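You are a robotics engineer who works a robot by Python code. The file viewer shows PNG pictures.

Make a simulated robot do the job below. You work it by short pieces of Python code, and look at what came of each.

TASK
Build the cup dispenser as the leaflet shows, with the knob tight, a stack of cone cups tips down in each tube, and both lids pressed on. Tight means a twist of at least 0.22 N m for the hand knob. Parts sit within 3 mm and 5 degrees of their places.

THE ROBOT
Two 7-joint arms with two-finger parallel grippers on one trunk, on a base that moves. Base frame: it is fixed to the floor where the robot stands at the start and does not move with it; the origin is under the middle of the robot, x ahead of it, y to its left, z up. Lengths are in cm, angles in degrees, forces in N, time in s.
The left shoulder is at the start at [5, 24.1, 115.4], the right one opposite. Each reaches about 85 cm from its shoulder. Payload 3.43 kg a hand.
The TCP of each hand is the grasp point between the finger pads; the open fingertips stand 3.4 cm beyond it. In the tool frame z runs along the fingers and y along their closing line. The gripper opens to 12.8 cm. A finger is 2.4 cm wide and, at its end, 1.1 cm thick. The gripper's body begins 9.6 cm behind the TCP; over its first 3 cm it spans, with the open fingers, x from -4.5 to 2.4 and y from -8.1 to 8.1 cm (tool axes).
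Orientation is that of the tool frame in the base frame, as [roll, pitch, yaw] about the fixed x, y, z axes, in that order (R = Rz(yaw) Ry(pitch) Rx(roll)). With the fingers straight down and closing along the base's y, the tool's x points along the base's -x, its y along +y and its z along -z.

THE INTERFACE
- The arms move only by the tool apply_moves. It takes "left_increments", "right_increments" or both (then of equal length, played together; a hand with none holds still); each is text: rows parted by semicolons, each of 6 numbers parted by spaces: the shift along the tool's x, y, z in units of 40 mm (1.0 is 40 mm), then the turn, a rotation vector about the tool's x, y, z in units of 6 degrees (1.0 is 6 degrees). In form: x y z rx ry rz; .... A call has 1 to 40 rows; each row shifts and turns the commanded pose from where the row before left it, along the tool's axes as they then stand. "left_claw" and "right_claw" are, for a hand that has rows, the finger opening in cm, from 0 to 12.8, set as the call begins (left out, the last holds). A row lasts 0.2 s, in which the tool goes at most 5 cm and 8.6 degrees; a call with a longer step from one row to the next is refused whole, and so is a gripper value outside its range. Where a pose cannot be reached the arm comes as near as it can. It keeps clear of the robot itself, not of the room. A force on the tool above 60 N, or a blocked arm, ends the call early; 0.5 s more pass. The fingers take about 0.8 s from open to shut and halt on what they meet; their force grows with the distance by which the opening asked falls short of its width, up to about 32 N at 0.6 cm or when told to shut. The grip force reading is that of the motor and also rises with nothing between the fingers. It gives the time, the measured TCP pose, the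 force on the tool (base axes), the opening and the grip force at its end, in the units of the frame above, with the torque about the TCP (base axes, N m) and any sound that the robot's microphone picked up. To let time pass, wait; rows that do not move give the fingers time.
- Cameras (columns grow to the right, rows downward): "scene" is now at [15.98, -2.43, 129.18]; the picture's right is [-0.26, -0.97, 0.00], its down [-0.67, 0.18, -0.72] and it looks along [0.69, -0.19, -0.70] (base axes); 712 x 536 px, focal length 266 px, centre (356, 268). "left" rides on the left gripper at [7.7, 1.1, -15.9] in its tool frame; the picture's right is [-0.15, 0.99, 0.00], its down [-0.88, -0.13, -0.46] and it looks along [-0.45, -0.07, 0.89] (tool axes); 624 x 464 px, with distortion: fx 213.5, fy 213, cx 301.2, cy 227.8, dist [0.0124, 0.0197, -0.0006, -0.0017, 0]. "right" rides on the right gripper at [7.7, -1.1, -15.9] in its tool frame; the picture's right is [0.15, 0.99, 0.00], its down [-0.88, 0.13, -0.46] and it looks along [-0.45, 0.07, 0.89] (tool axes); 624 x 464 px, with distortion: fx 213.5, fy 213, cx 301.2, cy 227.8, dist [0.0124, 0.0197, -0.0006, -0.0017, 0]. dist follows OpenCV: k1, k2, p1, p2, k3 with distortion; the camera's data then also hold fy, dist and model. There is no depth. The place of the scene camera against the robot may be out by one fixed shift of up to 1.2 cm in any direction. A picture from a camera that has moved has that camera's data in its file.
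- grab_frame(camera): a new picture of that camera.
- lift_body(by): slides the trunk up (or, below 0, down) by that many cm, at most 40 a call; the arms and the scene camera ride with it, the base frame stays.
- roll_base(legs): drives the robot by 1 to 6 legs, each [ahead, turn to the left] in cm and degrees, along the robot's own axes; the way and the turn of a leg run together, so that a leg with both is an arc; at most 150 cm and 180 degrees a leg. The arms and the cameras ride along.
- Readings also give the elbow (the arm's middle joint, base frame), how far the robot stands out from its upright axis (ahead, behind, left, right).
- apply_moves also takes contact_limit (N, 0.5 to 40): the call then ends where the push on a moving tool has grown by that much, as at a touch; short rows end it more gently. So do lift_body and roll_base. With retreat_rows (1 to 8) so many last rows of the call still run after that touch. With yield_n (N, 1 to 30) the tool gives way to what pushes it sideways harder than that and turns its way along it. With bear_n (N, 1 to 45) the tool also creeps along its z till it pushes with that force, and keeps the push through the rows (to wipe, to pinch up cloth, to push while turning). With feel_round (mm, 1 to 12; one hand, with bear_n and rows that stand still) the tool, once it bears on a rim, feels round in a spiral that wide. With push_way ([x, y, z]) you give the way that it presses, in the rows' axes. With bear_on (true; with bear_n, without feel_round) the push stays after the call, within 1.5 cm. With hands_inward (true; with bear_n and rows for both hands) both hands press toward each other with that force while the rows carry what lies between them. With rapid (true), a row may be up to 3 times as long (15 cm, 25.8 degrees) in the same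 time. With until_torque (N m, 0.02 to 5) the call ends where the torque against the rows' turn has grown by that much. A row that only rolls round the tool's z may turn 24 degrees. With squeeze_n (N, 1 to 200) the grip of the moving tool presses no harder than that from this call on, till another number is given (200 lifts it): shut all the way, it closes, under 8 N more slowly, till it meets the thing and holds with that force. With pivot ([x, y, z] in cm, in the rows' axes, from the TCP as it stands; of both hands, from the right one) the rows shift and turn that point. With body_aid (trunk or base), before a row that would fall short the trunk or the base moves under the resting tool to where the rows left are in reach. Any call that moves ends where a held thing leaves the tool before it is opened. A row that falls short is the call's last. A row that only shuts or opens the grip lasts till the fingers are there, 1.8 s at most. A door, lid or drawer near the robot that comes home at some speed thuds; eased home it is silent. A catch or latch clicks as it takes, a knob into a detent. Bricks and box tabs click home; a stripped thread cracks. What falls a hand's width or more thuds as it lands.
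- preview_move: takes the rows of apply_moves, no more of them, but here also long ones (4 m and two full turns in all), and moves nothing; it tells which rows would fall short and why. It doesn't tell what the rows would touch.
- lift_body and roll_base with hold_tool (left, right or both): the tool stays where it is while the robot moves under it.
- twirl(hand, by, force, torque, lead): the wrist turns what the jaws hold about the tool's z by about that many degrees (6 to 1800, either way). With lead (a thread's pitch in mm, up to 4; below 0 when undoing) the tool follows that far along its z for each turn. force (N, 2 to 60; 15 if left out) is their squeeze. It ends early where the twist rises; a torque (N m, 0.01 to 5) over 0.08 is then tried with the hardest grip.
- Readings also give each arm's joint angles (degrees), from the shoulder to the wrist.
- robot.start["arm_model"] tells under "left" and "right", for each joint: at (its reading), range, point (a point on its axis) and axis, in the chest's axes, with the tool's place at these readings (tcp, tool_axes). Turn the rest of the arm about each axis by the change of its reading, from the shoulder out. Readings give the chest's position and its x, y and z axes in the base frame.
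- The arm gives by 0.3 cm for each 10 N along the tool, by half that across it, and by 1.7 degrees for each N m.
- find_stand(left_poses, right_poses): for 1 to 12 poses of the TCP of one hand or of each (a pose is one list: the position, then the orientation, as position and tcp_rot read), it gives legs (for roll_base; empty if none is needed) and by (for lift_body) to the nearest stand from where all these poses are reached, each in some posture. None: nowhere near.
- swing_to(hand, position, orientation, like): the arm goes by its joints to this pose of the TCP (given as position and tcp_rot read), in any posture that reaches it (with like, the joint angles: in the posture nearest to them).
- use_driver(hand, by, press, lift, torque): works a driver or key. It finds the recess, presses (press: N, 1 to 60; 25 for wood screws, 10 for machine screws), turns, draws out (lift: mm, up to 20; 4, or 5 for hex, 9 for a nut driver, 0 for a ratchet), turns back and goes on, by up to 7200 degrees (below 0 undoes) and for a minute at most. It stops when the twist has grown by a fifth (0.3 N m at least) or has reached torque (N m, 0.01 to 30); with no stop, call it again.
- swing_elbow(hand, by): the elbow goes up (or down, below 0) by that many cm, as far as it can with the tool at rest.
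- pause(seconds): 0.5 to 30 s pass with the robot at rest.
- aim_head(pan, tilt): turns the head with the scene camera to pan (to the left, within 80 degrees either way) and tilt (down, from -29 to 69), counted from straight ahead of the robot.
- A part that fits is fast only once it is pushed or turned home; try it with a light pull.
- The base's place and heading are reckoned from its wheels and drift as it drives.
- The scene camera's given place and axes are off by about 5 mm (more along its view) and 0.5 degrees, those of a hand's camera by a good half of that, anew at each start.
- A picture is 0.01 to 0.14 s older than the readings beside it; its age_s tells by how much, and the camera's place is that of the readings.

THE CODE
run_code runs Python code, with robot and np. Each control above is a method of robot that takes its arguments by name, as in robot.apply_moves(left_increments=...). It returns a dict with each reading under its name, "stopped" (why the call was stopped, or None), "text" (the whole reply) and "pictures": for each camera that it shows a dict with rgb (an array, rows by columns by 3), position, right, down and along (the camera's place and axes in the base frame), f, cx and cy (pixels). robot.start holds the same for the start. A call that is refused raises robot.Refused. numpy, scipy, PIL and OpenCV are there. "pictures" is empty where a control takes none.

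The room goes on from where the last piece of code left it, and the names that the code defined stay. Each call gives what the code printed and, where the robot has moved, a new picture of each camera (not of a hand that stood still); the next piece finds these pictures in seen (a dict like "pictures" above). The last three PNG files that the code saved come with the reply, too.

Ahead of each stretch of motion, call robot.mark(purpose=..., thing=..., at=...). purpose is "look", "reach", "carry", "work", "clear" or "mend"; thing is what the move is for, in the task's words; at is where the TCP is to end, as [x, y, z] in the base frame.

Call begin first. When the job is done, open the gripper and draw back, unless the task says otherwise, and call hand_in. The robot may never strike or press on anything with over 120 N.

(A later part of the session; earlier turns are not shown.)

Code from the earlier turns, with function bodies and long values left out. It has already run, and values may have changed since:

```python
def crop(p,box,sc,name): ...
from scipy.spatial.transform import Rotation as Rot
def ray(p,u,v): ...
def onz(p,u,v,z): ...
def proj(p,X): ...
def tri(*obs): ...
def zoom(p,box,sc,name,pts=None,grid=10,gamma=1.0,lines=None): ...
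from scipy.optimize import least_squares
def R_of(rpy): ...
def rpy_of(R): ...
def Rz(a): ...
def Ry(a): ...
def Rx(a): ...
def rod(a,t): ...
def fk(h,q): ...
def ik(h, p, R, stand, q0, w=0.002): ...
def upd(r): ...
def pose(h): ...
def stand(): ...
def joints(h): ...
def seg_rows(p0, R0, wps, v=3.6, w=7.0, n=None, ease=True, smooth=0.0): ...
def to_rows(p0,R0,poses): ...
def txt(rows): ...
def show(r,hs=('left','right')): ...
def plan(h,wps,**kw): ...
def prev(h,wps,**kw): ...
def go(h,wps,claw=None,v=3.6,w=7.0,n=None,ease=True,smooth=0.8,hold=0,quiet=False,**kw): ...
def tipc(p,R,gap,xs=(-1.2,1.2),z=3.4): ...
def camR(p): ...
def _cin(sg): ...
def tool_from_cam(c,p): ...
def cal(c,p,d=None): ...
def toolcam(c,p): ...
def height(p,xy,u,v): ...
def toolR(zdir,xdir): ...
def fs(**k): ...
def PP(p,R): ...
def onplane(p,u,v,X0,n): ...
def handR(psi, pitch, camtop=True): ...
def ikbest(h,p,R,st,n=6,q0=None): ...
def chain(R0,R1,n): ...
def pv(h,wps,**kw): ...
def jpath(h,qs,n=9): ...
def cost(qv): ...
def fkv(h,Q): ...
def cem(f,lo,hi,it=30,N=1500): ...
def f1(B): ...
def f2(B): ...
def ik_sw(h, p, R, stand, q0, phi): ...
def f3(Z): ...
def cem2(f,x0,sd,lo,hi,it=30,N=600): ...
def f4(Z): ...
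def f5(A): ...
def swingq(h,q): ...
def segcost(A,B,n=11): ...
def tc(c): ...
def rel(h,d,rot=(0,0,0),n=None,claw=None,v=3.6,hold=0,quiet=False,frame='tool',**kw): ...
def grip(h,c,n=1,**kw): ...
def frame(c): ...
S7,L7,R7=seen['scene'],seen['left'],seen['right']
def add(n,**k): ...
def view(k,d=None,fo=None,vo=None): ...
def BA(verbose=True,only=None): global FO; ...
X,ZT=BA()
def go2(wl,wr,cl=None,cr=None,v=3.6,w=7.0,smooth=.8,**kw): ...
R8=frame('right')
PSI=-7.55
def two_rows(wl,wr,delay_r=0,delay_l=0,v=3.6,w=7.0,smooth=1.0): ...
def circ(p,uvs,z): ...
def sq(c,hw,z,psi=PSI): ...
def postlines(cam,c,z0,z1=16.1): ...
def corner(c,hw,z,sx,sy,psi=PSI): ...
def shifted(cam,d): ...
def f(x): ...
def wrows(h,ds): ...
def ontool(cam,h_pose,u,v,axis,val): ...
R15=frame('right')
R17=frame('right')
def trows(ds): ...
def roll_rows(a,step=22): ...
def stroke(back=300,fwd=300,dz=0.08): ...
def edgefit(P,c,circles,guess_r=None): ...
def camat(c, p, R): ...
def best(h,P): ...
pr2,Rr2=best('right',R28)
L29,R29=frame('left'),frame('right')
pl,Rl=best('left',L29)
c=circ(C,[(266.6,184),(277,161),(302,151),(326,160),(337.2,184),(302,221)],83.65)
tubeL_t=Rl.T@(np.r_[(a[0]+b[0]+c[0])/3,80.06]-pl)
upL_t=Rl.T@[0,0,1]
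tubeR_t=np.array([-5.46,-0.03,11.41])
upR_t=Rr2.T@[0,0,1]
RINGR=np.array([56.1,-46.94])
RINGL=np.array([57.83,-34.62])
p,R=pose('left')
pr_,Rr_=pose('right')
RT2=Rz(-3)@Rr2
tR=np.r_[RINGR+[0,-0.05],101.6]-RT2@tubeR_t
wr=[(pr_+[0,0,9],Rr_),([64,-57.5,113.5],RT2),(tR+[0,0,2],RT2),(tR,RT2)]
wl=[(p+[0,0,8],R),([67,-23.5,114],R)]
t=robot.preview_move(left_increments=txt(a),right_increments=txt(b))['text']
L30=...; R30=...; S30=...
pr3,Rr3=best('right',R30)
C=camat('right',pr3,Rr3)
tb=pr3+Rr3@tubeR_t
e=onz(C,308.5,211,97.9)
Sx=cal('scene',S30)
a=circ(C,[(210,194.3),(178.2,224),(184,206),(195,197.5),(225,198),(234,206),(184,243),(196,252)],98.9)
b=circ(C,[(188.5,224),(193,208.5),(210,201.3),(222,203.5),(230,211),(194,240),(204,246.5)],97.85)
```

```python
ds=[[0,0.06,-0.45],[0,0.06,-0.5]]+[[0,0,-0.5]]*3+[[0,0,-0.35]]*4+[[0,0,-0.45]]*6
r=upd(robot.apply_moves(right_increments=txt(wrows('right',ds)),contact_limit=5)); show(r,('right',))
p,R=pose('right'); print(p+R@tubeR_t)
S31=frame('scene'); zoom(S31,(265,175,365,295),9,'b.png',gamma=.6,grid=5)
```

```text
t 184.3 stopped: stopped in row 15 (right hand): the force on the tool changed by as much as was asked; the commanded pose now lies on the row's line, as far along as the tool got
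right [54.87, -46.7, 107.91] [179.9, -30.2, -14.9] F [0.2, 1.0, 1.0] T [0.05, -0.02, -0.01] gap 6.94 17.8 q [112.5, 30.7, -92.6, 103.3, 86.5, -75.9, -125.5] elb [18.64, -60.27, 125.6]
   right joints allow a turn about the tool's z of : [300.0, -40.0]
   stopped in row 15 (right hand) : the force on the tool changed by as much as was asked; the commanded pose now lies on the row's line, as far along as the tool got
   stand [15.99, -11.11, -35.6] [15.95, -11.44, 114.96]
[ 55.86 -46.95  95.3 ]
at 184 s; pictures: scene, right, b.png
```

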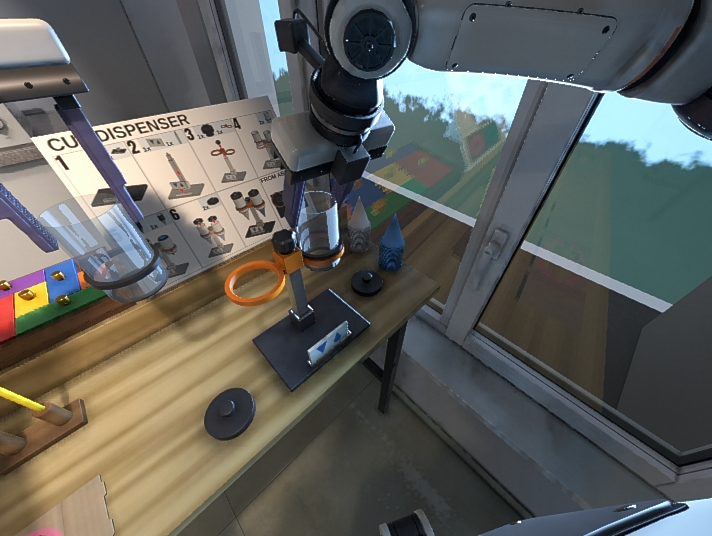

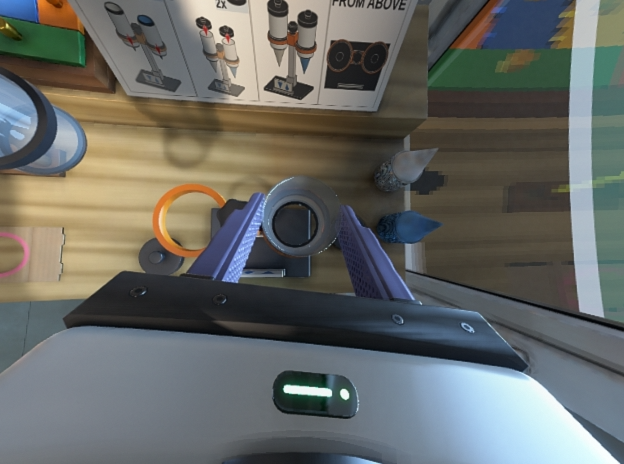

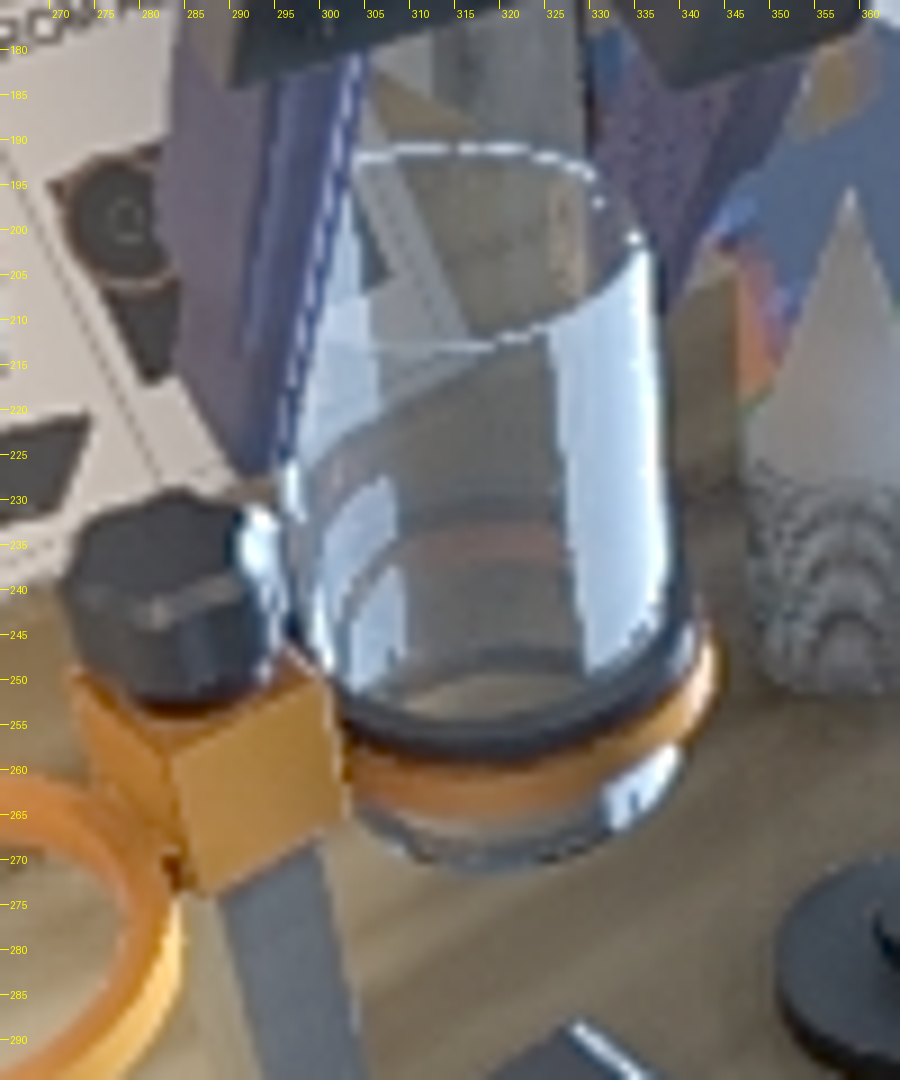

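```python
zoom(R7,(390,215,520,305),8,'a.png',gamma=.6,grid=10)
zoom(S31,(345,190,530,310),7,'b.png',gamma=.6,grid=10)
zoom(R8,(270,85,495,275),5.5,'c.png',gamma=.6,grid=10)
T=tc('left')
for uv in[(333,189.5),(341.5,205.5),(349,205),(363,240),(383,265)]:
    X_=onplane(T,*uv,[1.2,0,0],[1,0,0]); print('finger',round(X_[1]-2.02,2),round(X_[2],2))
```

```text
finger 1.0 3.02
finger 1.1 -0.94
finger 1.63 -1.03
finger 1.38 -5.99
finger 1.68 -8.18
at 184 s; pictures: a.png, b.png, c.png
```

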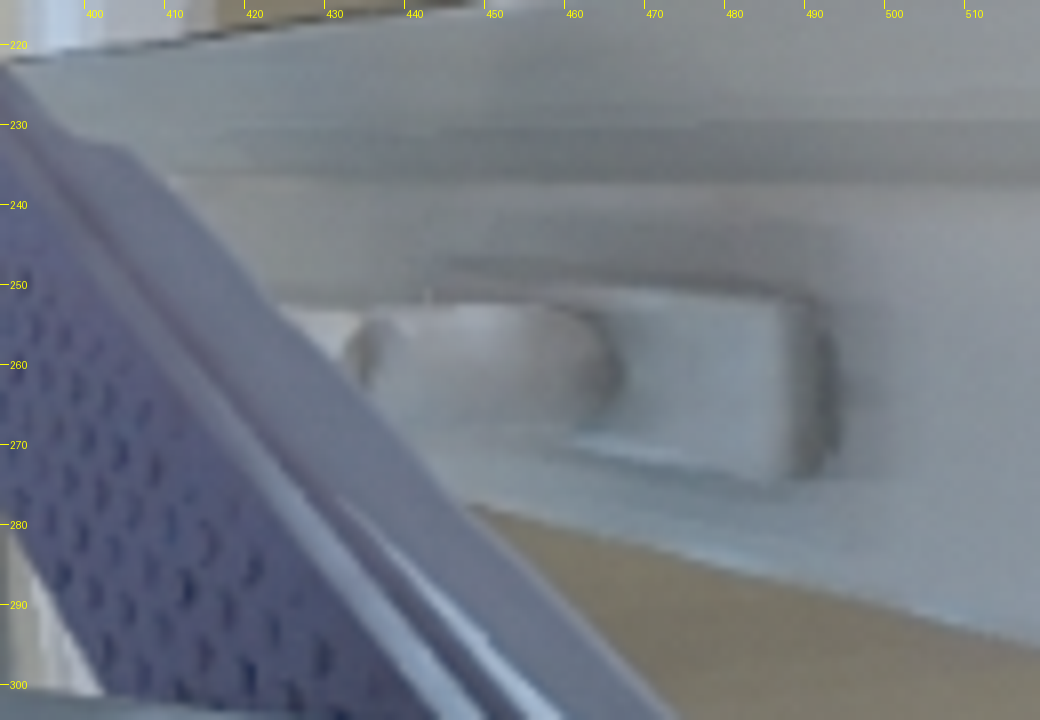

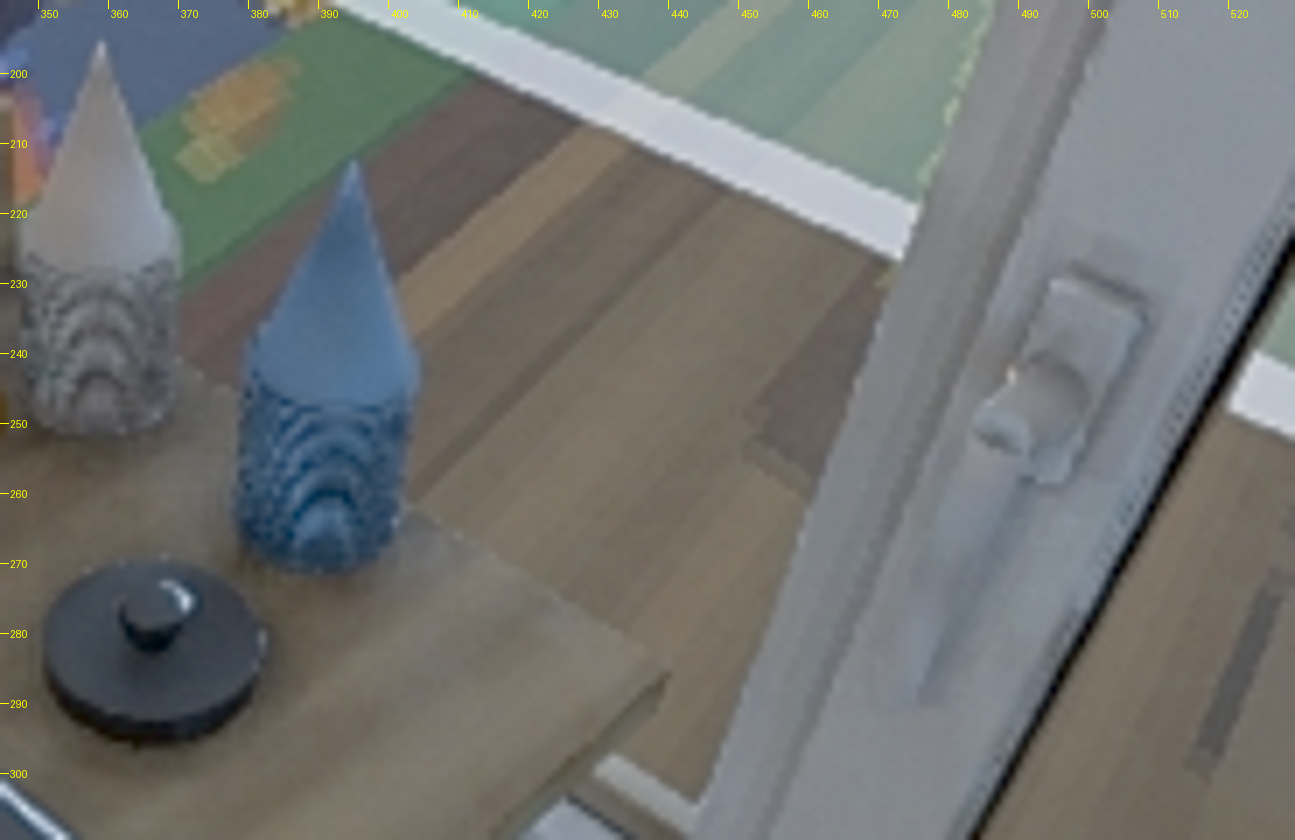

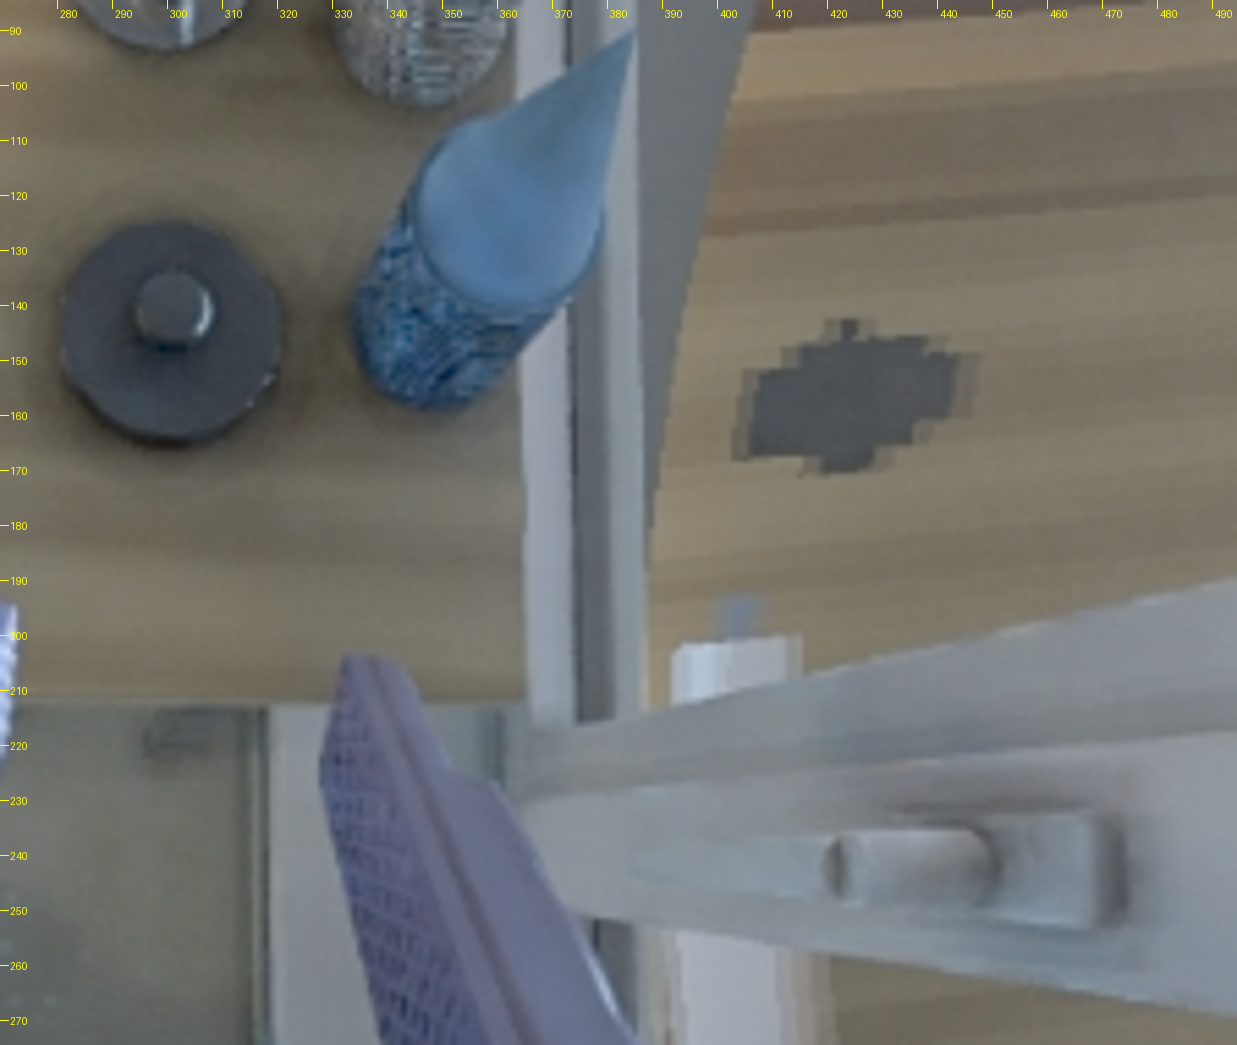

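```python
Sx=cal('scene',S31); A8=cal('right',R8); A7=view('R7')
print('handle neck',tri((Sx,487,251),(A8,421,242),(A7,434.5,259)),'plate top',tri((Sx,501,230.5),(A8,470,243),(A7,489,263)),'lever end',tri((Sx,475,288),(A8,385,243)))
print('blue tip',tri((Sx,394.9,212),(A8,385,89.7),(cal('right',R15),526.5,252.3)),'white tip',tri((Sx,358.9,194.8),(cal('right',R15),533.5,159.7),(cal('right',R17),389,195)))
for z in(81.3,81.6): print('lid rim',z,circ(A8,[(280.3,144),(300,124.3),(321,145),(300,164),(286,130),(315,130)],z),circ(Sx,[(350.7,281),(366,269.5),(382.6,281),(366,291.8),(355,273),(378,273.5)],z))
print('lid foot',circ(Sx,[(366,295.7),(355,292.3),(377,292.3),(351,285.5)],80.06),'knob',tri((Sx,366.8,276.3),(A8,301.2,140.5)),circ(A8,[(294.3,140.5),(301,133.6),(308.3,140.5),(301,147.3)],83))
BLUE=np.array([53.38,-68.35]); WHITE=np.array([64.65,-69.5])
def stackgrasp(c,psi,pitch=20,g=2.2,s_=1.3):
    R=handR(psi,pitch); return np.r_[c,80.06+g]-R[:,2]*(3.4-s_),R
pg,Rg=stackgrasp(BLUE,-30); print(pg,'lowest',(pg+Rg@[-1.2,0,3.4])[2])
def flipR(R,psi,a): return Rot.from_rotvec(np.radians(a)*(Rz(psi)@[1,0,0])).as_matrix()@R
q=joints('right'); stn=(16,-11.45,-35.6,115)
seq=[('pre',pg-5.5*Rg[:,2],Rg),('grasp',pg,Rg),('lift',pg+[0,0,14],Rg)]+[('flip%d'%a_,np.array([52,-62,100])+(np.array([54.3,-46,122])-[52,-62,100])*a_/180,flipR(Rg,-30,a_)) for a_ in(30,60,90,120,150,180)]+[('in',[54.3,-46,109],flipR(Rg,-30,180))]
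for n,p,R in seq:
    q,e,pts=ik('right',p,R,stn,q); print(n,q.round(),round(e,2),'elbow',pts[3].round(),'wrist',pts[5].round())
```

```text
handle neck (array([ 33.2 , -72.25,  92.8 ]), [0.18, 0.07, 0.23]) plate top (array([ 32.59, -76.35,  95.97]), [0.04, 0.15, 0.12]) lever end (array([ 32.44, -72.3 ,  81.88]), [0.27, 0.27])
blue tip (array([ 53.39, -68.52,  95.92]), [0.2, 0.13, 0.23]) white tip (array([ 64.51, -69.28,  96.19]), [0.11, 0.08, 0.07])
lid rim 81.3 (array([ 53.94, -58.95]), 3.92, 0.05) (array([ 53.89, -59.04]), 3.8, 0.11)
lid rim 81.6 (array([ 53.81, -58.91]), 3.89, 0.05) (array([ 53.72, -58.82]), 3.78, 0.11)
lid foot (array([ 53.9, -58.8]), 3.69, 0.03) knob (array([ 53.81, -58.88,  82.94]), [0.07, 0.07]) (array([ 53.87, -58.89]), 1.29, 0.01)
[ 51.67 -67.36  82.98] lowest 80.68774266873355
pre [  66.   60. -106.  113.  -23.  -52.  -71.] 0.0 elbow [  4. -64. 107.] wrist [ 28. -54.  93.]
grasp [  66.   52. -104.  101.  -22.  -47.  -69.] 0.0 elbow [  8. -64. 106.] wrist [ 32. -56.  91.]
lift [  85.   60. -103.  115.    4.  -49.  -87.] 0.0 elbow [  5. -65. 113.] wrist [ 32. -56. 105.]
flip30 [ 85.  61. -93. 126.  12. -50. -67.] 0.0 elbow [  4. -65. 113.] wrist [ 31. -52. 111.]
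flip60 [ 76.  63. -83. 129.   7. -43. -39.] 0.0 elbow [  3. -65. 112.] wrist [ 30. -52. 111.]
flip90 [ 64.  60. -69. 131.  -4. -43.  -9.] 0.0 elbow [  4. -64. 108.] wrist [ 30. -50. 111.]
flip120 [ 51.  50. -57. 133. -16. -49.  15.] 0.0 elbow [  7. -62. 103.] wrist [ 31. -46. 111.]
flip150 [ 44.  33. -50. 133. -26. -59.  32.] 0.0 elbow [ 13. -58.  97.] wrist [ 33. -41. 111.]
flip180 [ 41.  12. -48. 131. -38. -70.  47.] 0.0 elbow [ 20. -51.  93.] wrist [ 35. -35. 114.]
in [ 27.  21. -57. 124. -61. -60.  71.] 0.0 elbow [ 12. -50.  89.] wrist [ 35. -35. 101.]
at 184 s; pictures: none, as the robot has not moved
```

```python
pl,Rl=best('left',L30); C=camat('left',pl,Rl)
for z in(98.9,99.1): print(circ(C,[(190,90.3),(215,97.5),(232,119),(235.7,137),(226,160),(207,166),(185,159),(162.5,120),(169,100)],z))
robot.mark(purpose='clear',thing='right tube',at=[54.5,-46.7,112.5])
r=grip('right',8.0,squeeze_n=200)
p,R=pose('left'); pr_,Rr_=pose('right')
pg,Rg=stackgrasp(BLUE,-30,g=2.05); pre=pg-5.5*Rg[:,2]
wr=[(pr_+[-.5,0,5],Rr_),([48,-58,109],handR(-22,45)),([45.5,-63,95],handR(-29,25)),(pre,Rg)]
tL=np.r_[RINGL+[0.03,0.02],101.4]-R@tubeL_t
wl=[(tL+[2,2.5,1],R),(tL,R)]
a,b=two_rows(wl,wr,smooth=.9,delay_l=7)
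t=robot.preview_move(left_increments=txt(a),right_increments=txt(b))['text']; print(len(a),t)
if 'short' not in t:
    robot.mark(purpose='carry',thing='left tube',at=[float(x) for x in tL-[0,0,6]])
    r=upd(robot.apply_moves(left_increments=txt(a),right_increments=txt(b),right_claw=7.9)); show(r)
    S32,L32,R32=frame('scene'),frame('left'),frame('right')
    zoom(L32,(195,120,365,260),7,'a.png',gamma=.6,grid=5); zoom(S32,(195,175,345,315),8,'b.png',gamma=.6,grid=5); zoom(R32,(200,30,420,280),5,'c.png',gamma=.6,grid=10)
```

```text
(array([ 58.05, -34.5 ]), 4.5, 0.11)
(array([ 58.06, -34.42]), 4.47, 0.11)
t 185.0 stopped: None
right [55.17, -46.6, 108.0] [179.9, -30.2, -14.8] F [-0.6, 0.2, -0.4] T [-0.02, 0.0, -0.04] gap 8.03 0.0 q [112.5, 30.4, -92.7, 103.1, 86.5, -75.9, -125.5] elb [19.03, -60.51, 125.73]
   left_mean force : [-0.16, 0.04, -0.97]
   right_mean force : [0.05, -0.19, 0.08]
   right joints allow a turn about the tool's z of : [300.0, -40.0]
   stand [15.99, -11.12, -35.6] [15.95, -11.45, 114.96]
15 every row is in reach
t 187.4 stopped: stopped in row 10 (right hand): the force on the tool passed its limit at 65 N (the readings are from after the stop); the commanded pose is now the measured one
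left [65.84, -24.37, 114.11] [-179.8, -0.2, 173.1] F [-0.5, -0.5, -1.3] T [-0.03, 0.01, -0.01] gap 6.93 18.5 q [120.2, 32.6, -94.0, 80.2, -66.3, 106.1, -101.2] elb [61.99, 3.86, 128.53]
right [47.74, -60.48, 107.71] [-169.3, -60.7, -34.4] F [6.2, 6.1, 10.2] T [0.46, -0.46, 0.03] gap 8.09 4.2 q [101.5, 67.0, -94.1, 129.4, 44.8, -56.3, -108.7] elb [1.44, -64.28, 117.47]
   left joints allow a turn about the tool's z of : [70.0, -290.0]
   right joints allow a turn about the tool's z of : [360.0, -80.0]
   stops so far : 1, the hardest at 65 N
   stopped in row 10 (right hand) : the force on the tool passed its limit at 65 N (the readings are from after the stop); the commanded pose is now the measured one
   stand [16.0, -11.08, -35.6] [16.01, -11.38, 114.99]
at 188 s; hardest force stop 65 N; pictures: scene, right, left, a.png, b.png, c.png
```

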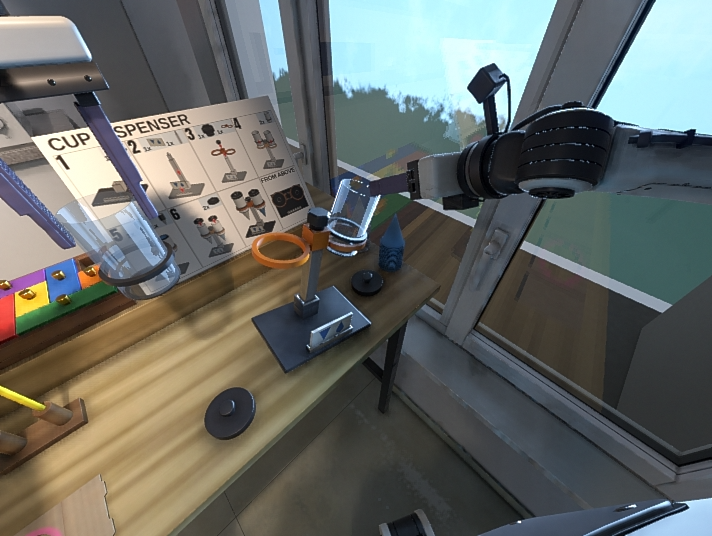

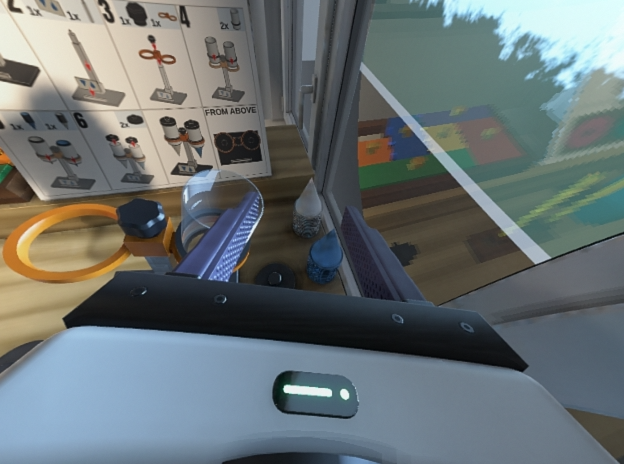

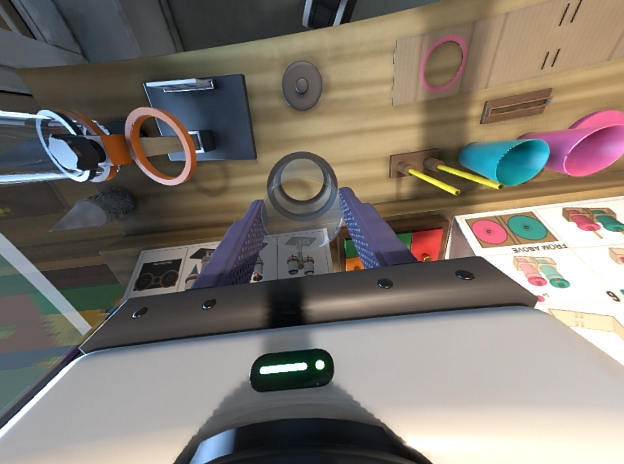

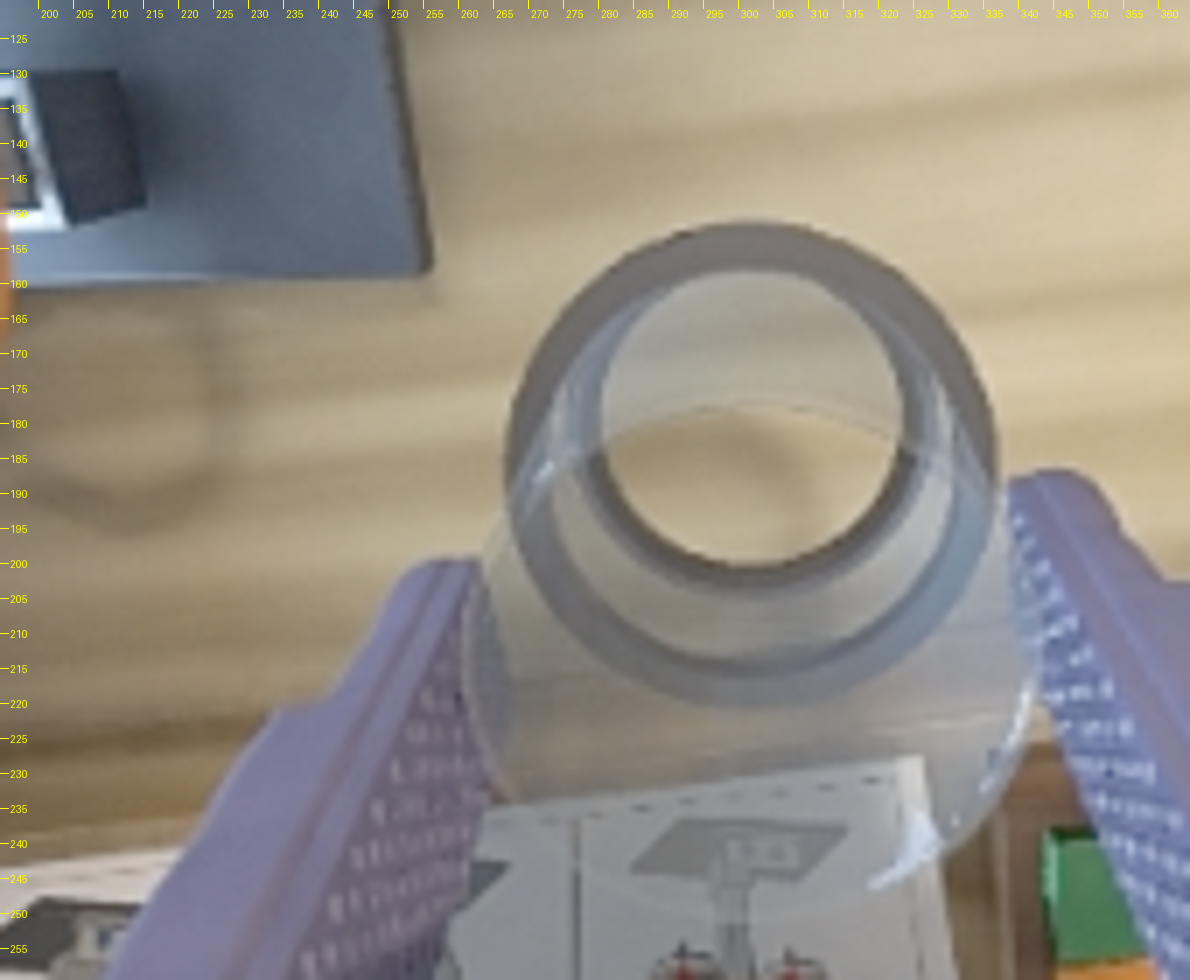

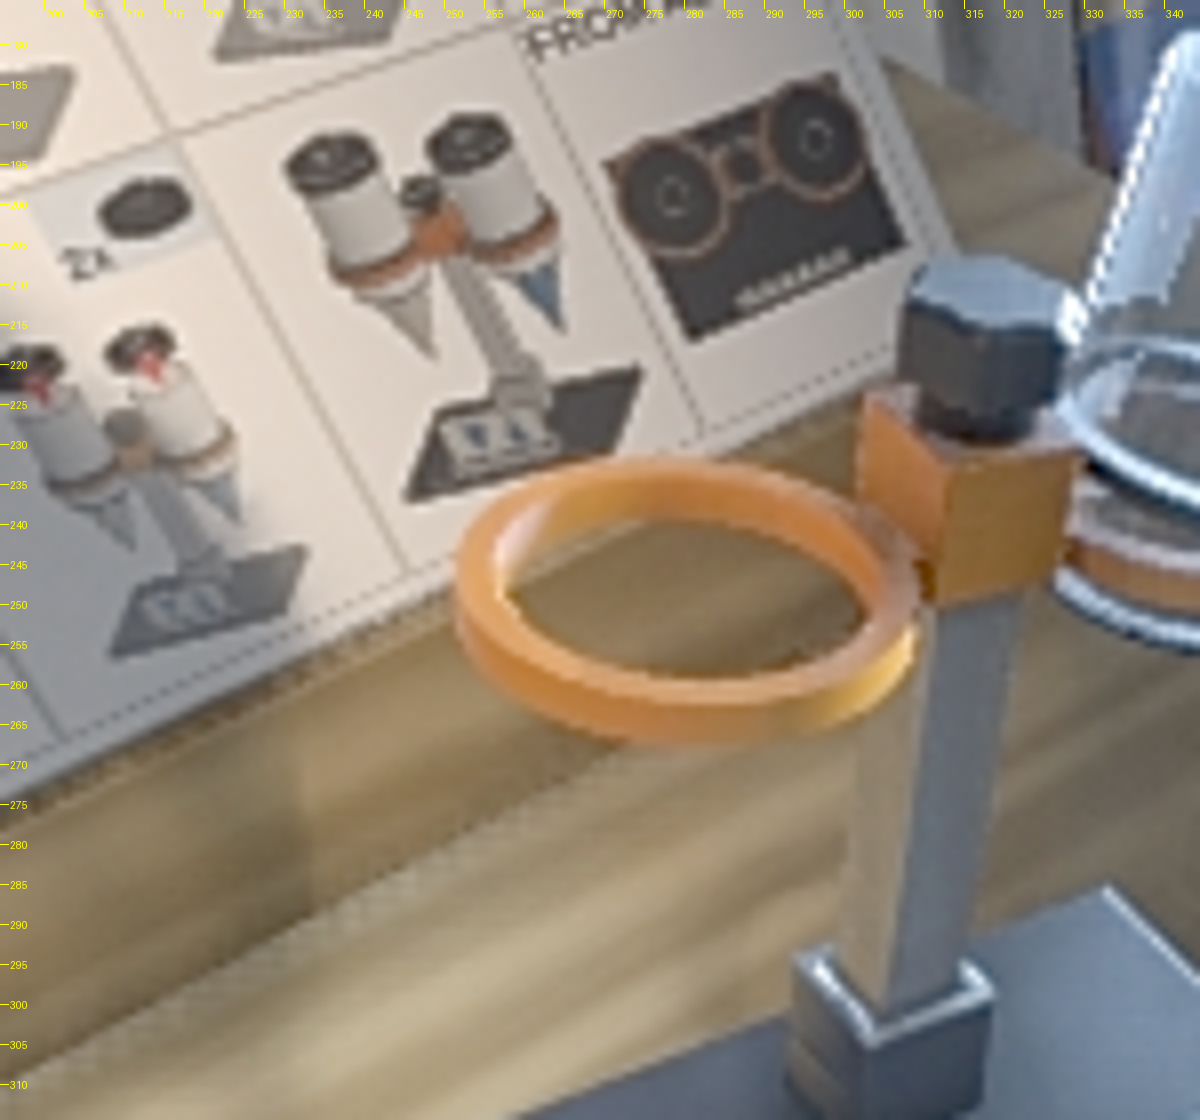

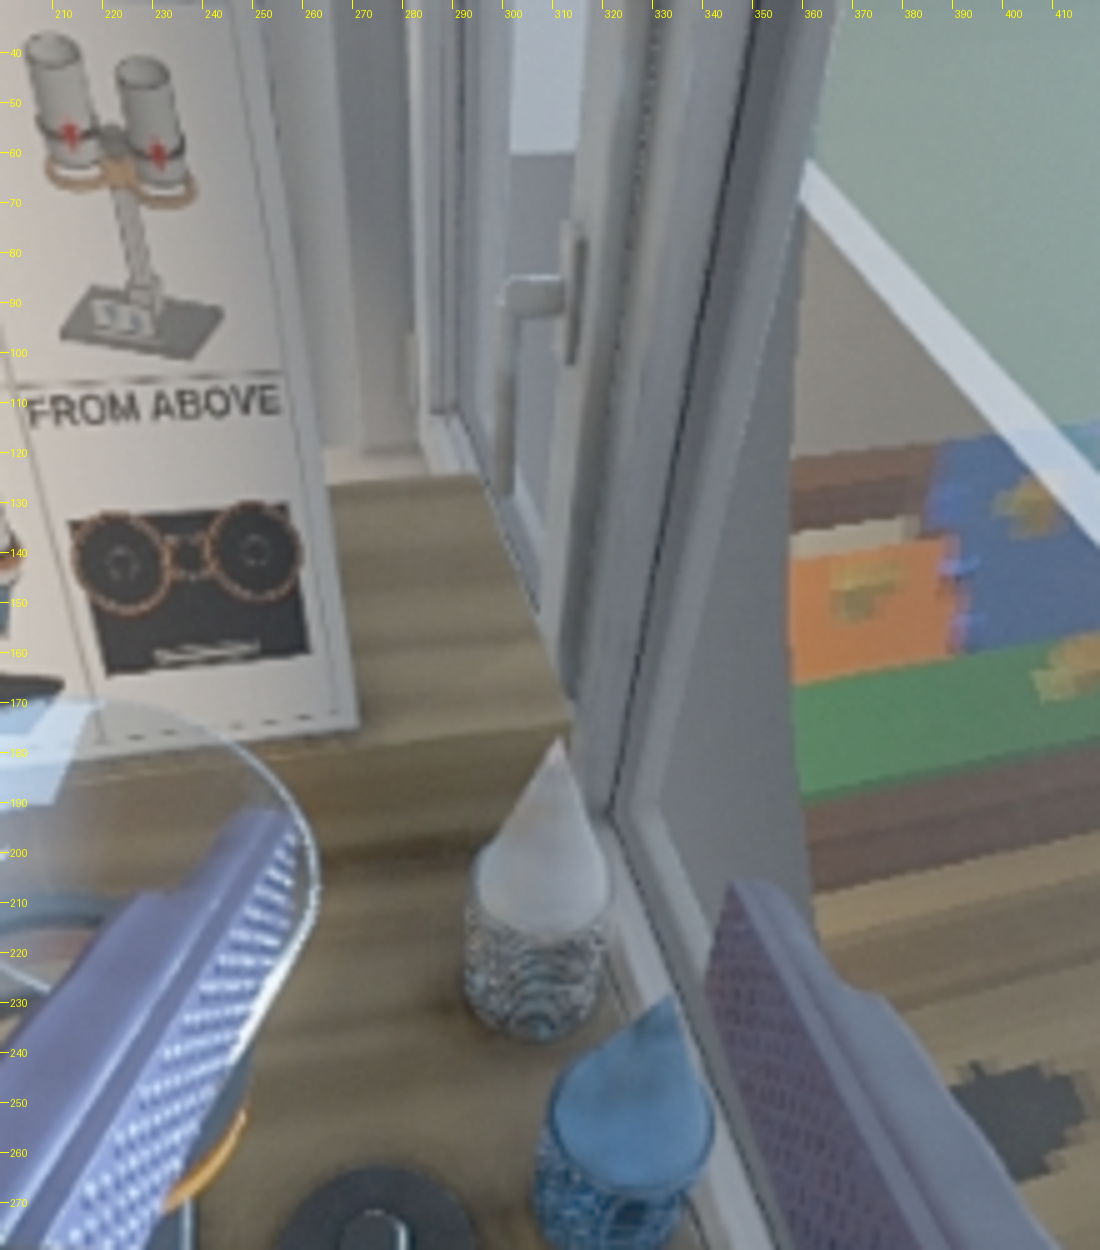

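```python
zoom(S32,(235,160,405,385),6,'a.png',gamma=.6,grid=10); zoom(L32,(0,60,270,200),5,'b.png',gamma=.6,grid=10); zoom(R32,(100,150,310,300),6,'c.png',gamma=.6,grid=10)
p,R=pose('right')
for sx in(-1.2,1.2):
  for sy in(-4.05,-5.15,4.05): print(sx,sy,p+R@[sx,sy,3.4],p+R@[sx,sy,0])
```

```text
-1.2 -4.05 [ 51.72 -57.62 105.4 ] [ 48.96 -56.49 107.03]
-1.2 -5.15 [ 52.19 -56.63 105.5 ] [ 49.43 -55.5  107.13]
-1.2 4.05 [ 48.31 -64.93 104.66] [ 45.55 -63.8  106.3 ]
1.2 -4.05 [ 52.69 -58.28 107.49] [ 49.93 -57.16 109.12]
1.2 -5.15 [ 53.16 -57.29 107.59] [ 50.4  -56.17 109.22]
1.2 4.05 [ 49.28 -65.59 106.75] [ 46.52 -64.47 108.39]
at 188 s; pictures: a.png, b.png, c.png
```

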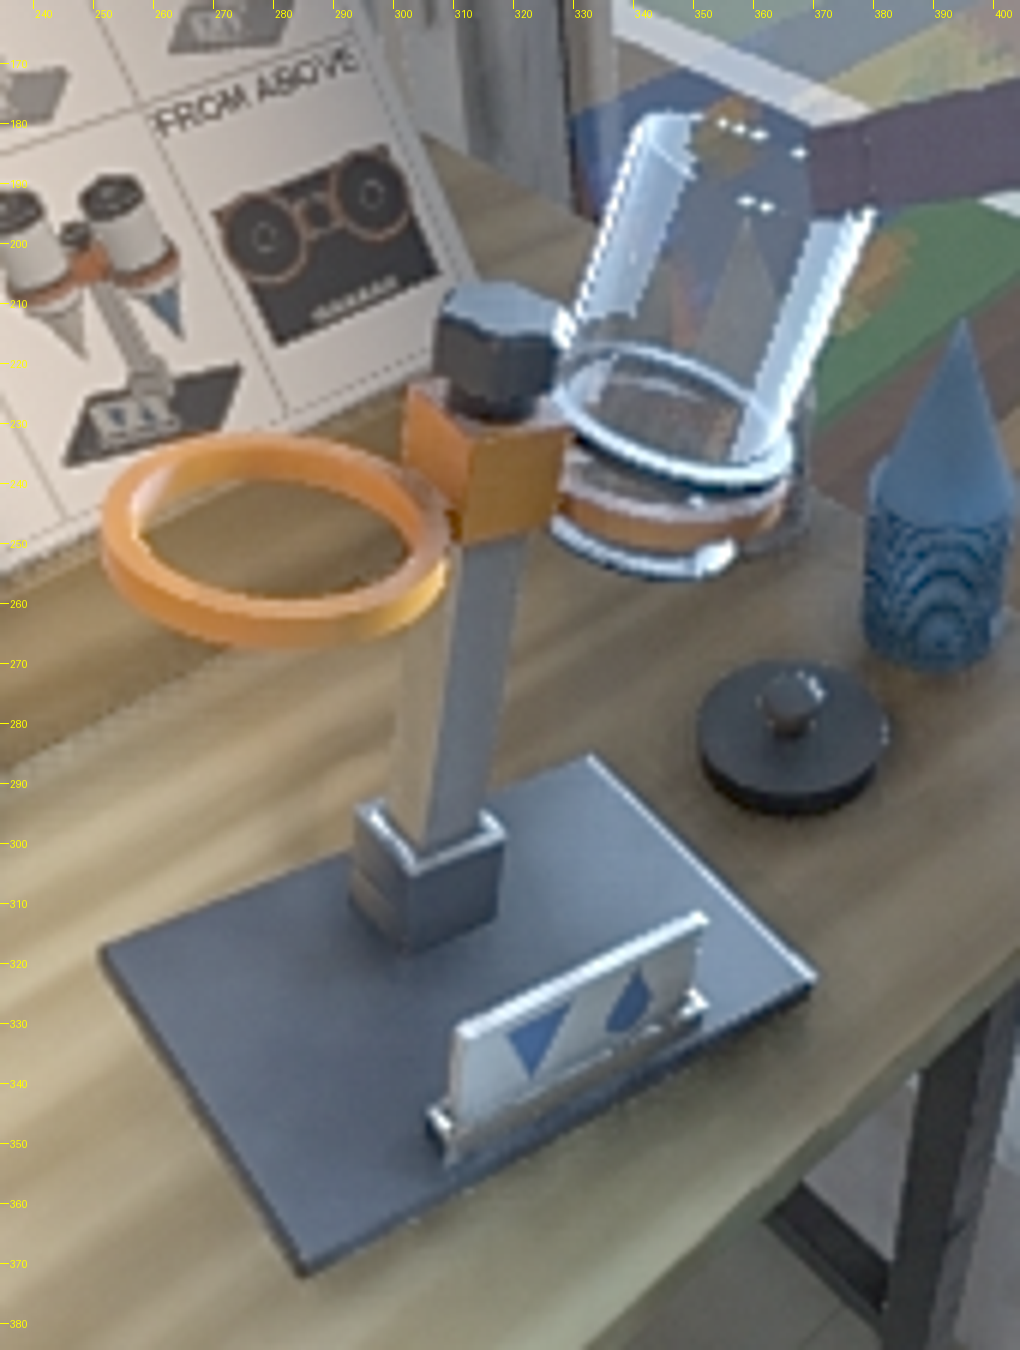

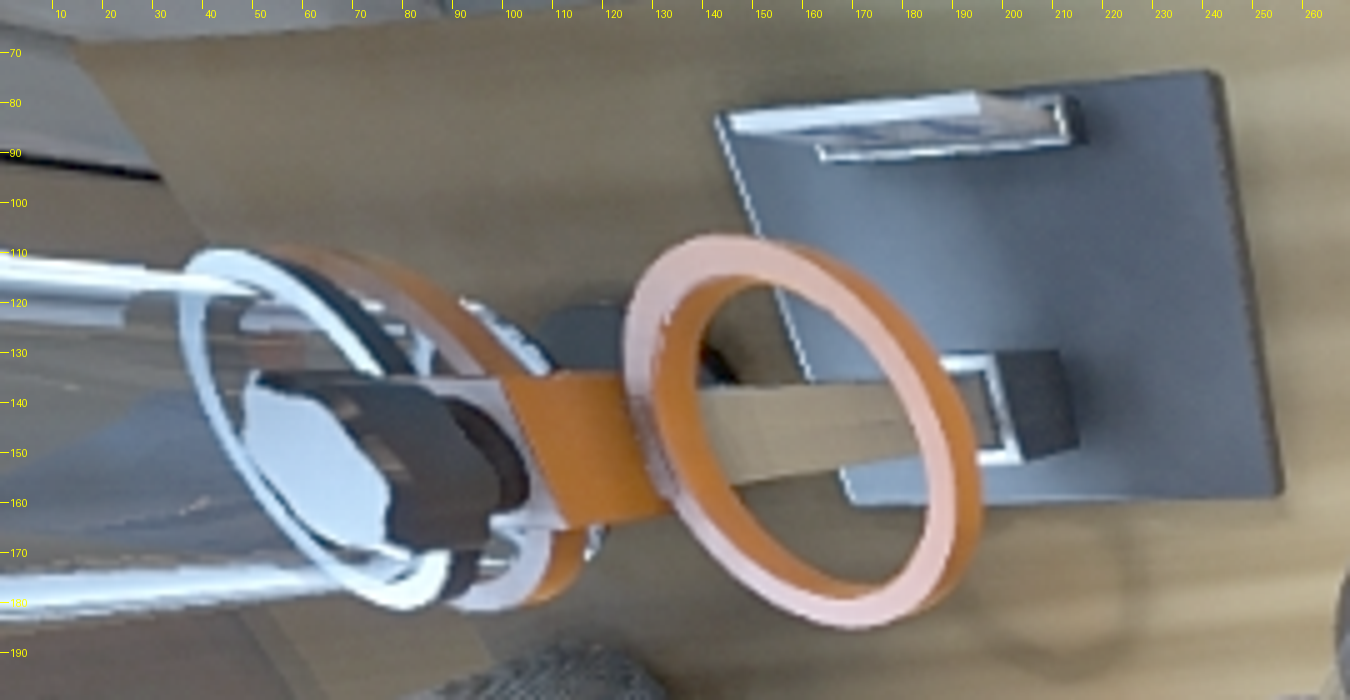

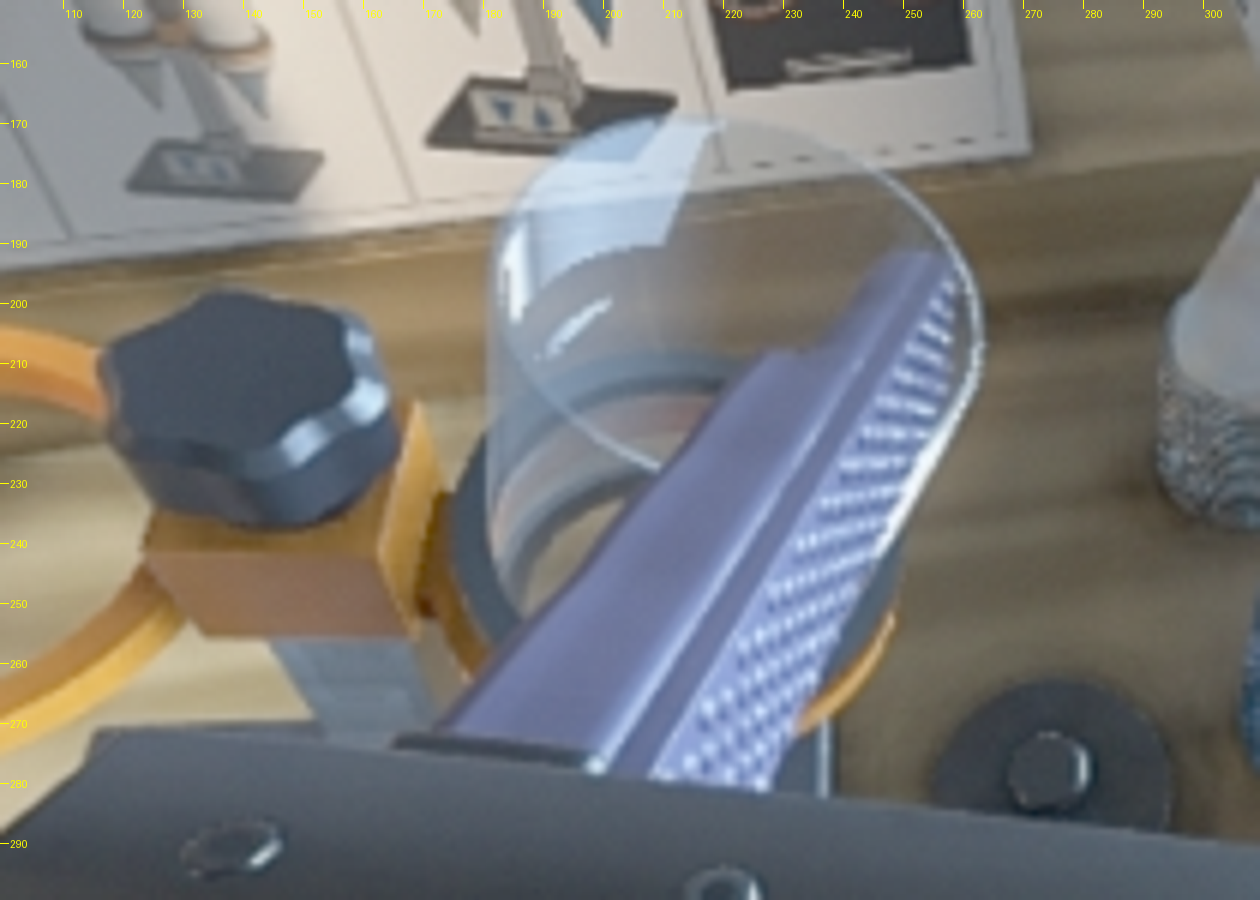

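```python
PC=np.array([54.13,-40.49,81.33]); RPL=Rz(PSI)
def loc(Xw): return RPL.T@(np.array(Xw)-PC)
MP={n:loc(X[n]) for n in('bNL','bNR','bFL','bFR','sNL','sNR','sFL','sFR','slNL','slNR','slFL','slFR')}
hub=loc([57.1,-40.88,0]); 
for n,(sx,sy,z) in dict(hNLt=(-1,1,101.2),hNRt=(-1,-1,101.2),hFLt=(1,1,101.2),hNLb=(-1,1,97.8),hNRb=(-1,-1,97.8)).items(): MP[n]=np.array([hub[0]+1.68*sx,hub[1]+1.68*sy,z-81.33])
Sx=cal('scene',S32); Lx=camat('left',*best('left',L32)); Rx_=camat('right',*best('right',R32))
ob=[(Sx,'bNL',(285,370.5)),(Sx,'bNR',(371,322)),(Sx,'bFL',(251,317.5)),(Sx,'bFR',(333,285.3)),(Sx,'sNL',(303.7,305.2)),(Sx,'sNR',(319,298.7)),(Sx,'sFL',(293.7,294.5)),(Sx,'hNLt',(312.7,231.3)),(Sx,'hNLb',(310.8,250.3)),(Sx,'hNRt',(329.3,230.7)),(Sx,'hFLt',(302.5,223.7)),
(Lx,'bNR',(142.3,82.3)),(Lx,'bNL',(241.5,73.7)),(Lx,'bFL',(255,158.7)),(Lx,'bFR',(170,160.5)),(Lx,'sNL',(199,130.3)),(Lx,'sFL',(204,152)),(Lx,'hNLt',(99.5,135.3)),(Lx,'hFLt',(113,165.5)),(Rx_,'hNRt',(162.7,241.5)),(Rx_,'hNRb',(169,255.5)),(Rx_,'hNLt',(123.3,241.3))]
def f(x): 
    Rm=Rot.from_rotvec(x[3:]).as_matrix()@RPL; return np.concatenate([proj(c,PC+x[:3]+Rm@MP[n])[0]-uv for c,n,uv in ob])
o=least_squares(f,np.zeros(6),loss='soft_l1'); x=o.x; Rt=Rot.from_rotvec(x[3:]).as_matrix(); print(x[:3],np.degrees(x[3:]),np.degrees(np.linalg.norm(x[3:])),np.abs(o.fun).round(1))
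now=lambda Xw:PC+x[:3]+Rt@(np.array(Xw)-PC)
for n in('bNL','bNR','bFL','bFR'): w_=X[n]-[0,0,1.27]; print(n,w_,now(w_))
print('tube top seated would be',now([56.1,-46.95,107.4]),'ring',now([56.1,-46.95,98.9]),'axis',Rt[:,2])
def fitcircle3(obs,r_,c0,n0):
    def g(y):
        n=np.array([y[3],y[4],1.]);n/=np.linalg.norm(n); return np.array([np.linalg.norm(onplane(c,u,v,y[:3],n)-y[:3])-r_ for c,u,v in obs])
    o=least_squares(g,np.r_[c0,n0[0]/n0[2],n0[1]/n0[2]]); n=np.r_[o.x[3:],1]; return o.x[:3],n/np.linalg.norm(n),np.abs(o.fun).max().round(2)
print('rim',fitcircle3([(Rx_,u,v) for u,v in[(183.3,197),(190,178),(213,169),(240,174),(257,189),(263.5,207),(192,216),(208,227.5)]]+[(Sx,u,v) for u,v in[(340,181),(347,178),(358,180),(368,185),(380.5,195),(361,194),(349,187)]],3.45,now([56.1,-46.95,108]),Rt[:,2]))
print('collar',fitcircle3([(Sx,u,v) for u,v in[(326.5,224),(338,216.3),(356,223),(366.5,236),(356,240),(338,234.5)]]+[(Lx,u,v) for u,v in[(35.3,120),(44,109.3),(60,114),(76,130),(45,150),(62,172),(80,181.5),(89,173)]],4.2,now([56.1,-46.95,100]),Rt[:,2]))
```

```text
[ 0.49 -1.15  2.05] [13.41 -3.6  -4.27] 14.524718032799777 [0.3 0.9 1.3 1.7 0.4 1.3 1.  0.3 0.4 0.2 0.6 0.4 0.1 0.7 1.  3.1 1.1 1.7
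 0.5 0.  1.7 0.9 0.6 0.4 1.7 0.7 1.7 0.2 0.4 0.2 2.8 0.6 2.3 0.2 0.9 0.4
 0.6 0.8 0.8 0.2 1.2 0.5 1.  0.2]
bNL [ 48.63 -29.77  80.06] [ 49.95 -30.5   84.36]
bNR [ 46.01 -49.41  80.05] [ 46.04 -49.34  79.62]
bFL [ 62.23 -31.57  80.06] [ 63.36 -33.35  84.67]
bFR [ 59.65 -51.21  80.06] [ 59.49 -52.19  79.94]
tube top seated would be [ 54.3  -54.04 107.29] ring [ 54.9  -52.09  99.03] axis [-0.07 -0.23  0.97]
rim (array([ 53.08, -55.44, 107.45]), array([-0.19, -0.36,  0.91]), np.float64(0.44))
collar (array([ 54.74, -52.92,  99.79]), array([-0.19, -0.34,  0.92]), np.float64(0.67))
at 188 s; pictures: none, as the robot has not moved
```

```python
e0,e1=now(X['bNR']-[0,0,1.27]),now(X['bFR']-[0,0,1.27]); e0[2]=e1[2]=80.06; ax=(e1-e0)/np.linalg.norm(e1-e0)
cp=np.array([50.7,-57.2,106.0])
arc=lambda a:e0+Rot.from_rotvec(-np.radians(a)*ax).as_matrix()@(cp-e0)
for a_ in(0,5,10,14): print(a_,arc(a_),Rot.from_rotvec(-np.radians(a_)*ax).as_matrix()@Rt[:,2])
robot.mark(purpose='mend',thing='tilted dispenser',at=[float(v) for v in pose('right')[0]+arc(14)-cp])
A_=np.linspace(0,6,11); ds=[arc(b_)-arc(a_) for a_,b_ in zip(A_[:-1],A_[1:])]
p,R=pose('right')
r=upd(robot.apply_moves(right_increments=txt(wrows('right',ds)),bear_n=6,push_way=[float(v) for v in R.T@[0,0,-1]])); show(r,('right',))
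S33,R33=frame('scene'),frame('right')
zoom(S33,(235,160,405,400),5,'a.png',gamma=.6,grid=10); zoom(R33,(100,150,310,300),6,'c.png',gamma=.6,grid=10)
```

```text
0 [ 50.7 -57.2 106. ] [-0.07 -0.23  0.97]
5 [ 51.17 -54.96 106.49] [-0.05 -0.15  0.99]
10 [ 51.66 -52.69 106.77] [-0.04 -0.06  1.  ]
14 [ 52.04 -50.87 106.86] [-0.02  0.01  1.  ]
t 190.1 stopped: None
right [48.47, -57.57, 108.53] [-171.1, -60.1, -32.5] F [4.8, 7.7, 6.1] T [0.37, -0.32, 0.0] gap 8.07 5.0 q [102.6, 62.7, -92.9, 131.5, 45.3, -62.0, -105.7] elb [3.44, -64.46, 118.5]
   right joints allow a turn about the tool's z of : [360.0, -70.0]
   stops so far : 1, the hardest at 65 N
   stand [15.99, -11.11, -35.6] [16.1, -11.33, 114.98]
at 190 s; pictures: scene, right, a.png, c.png
```

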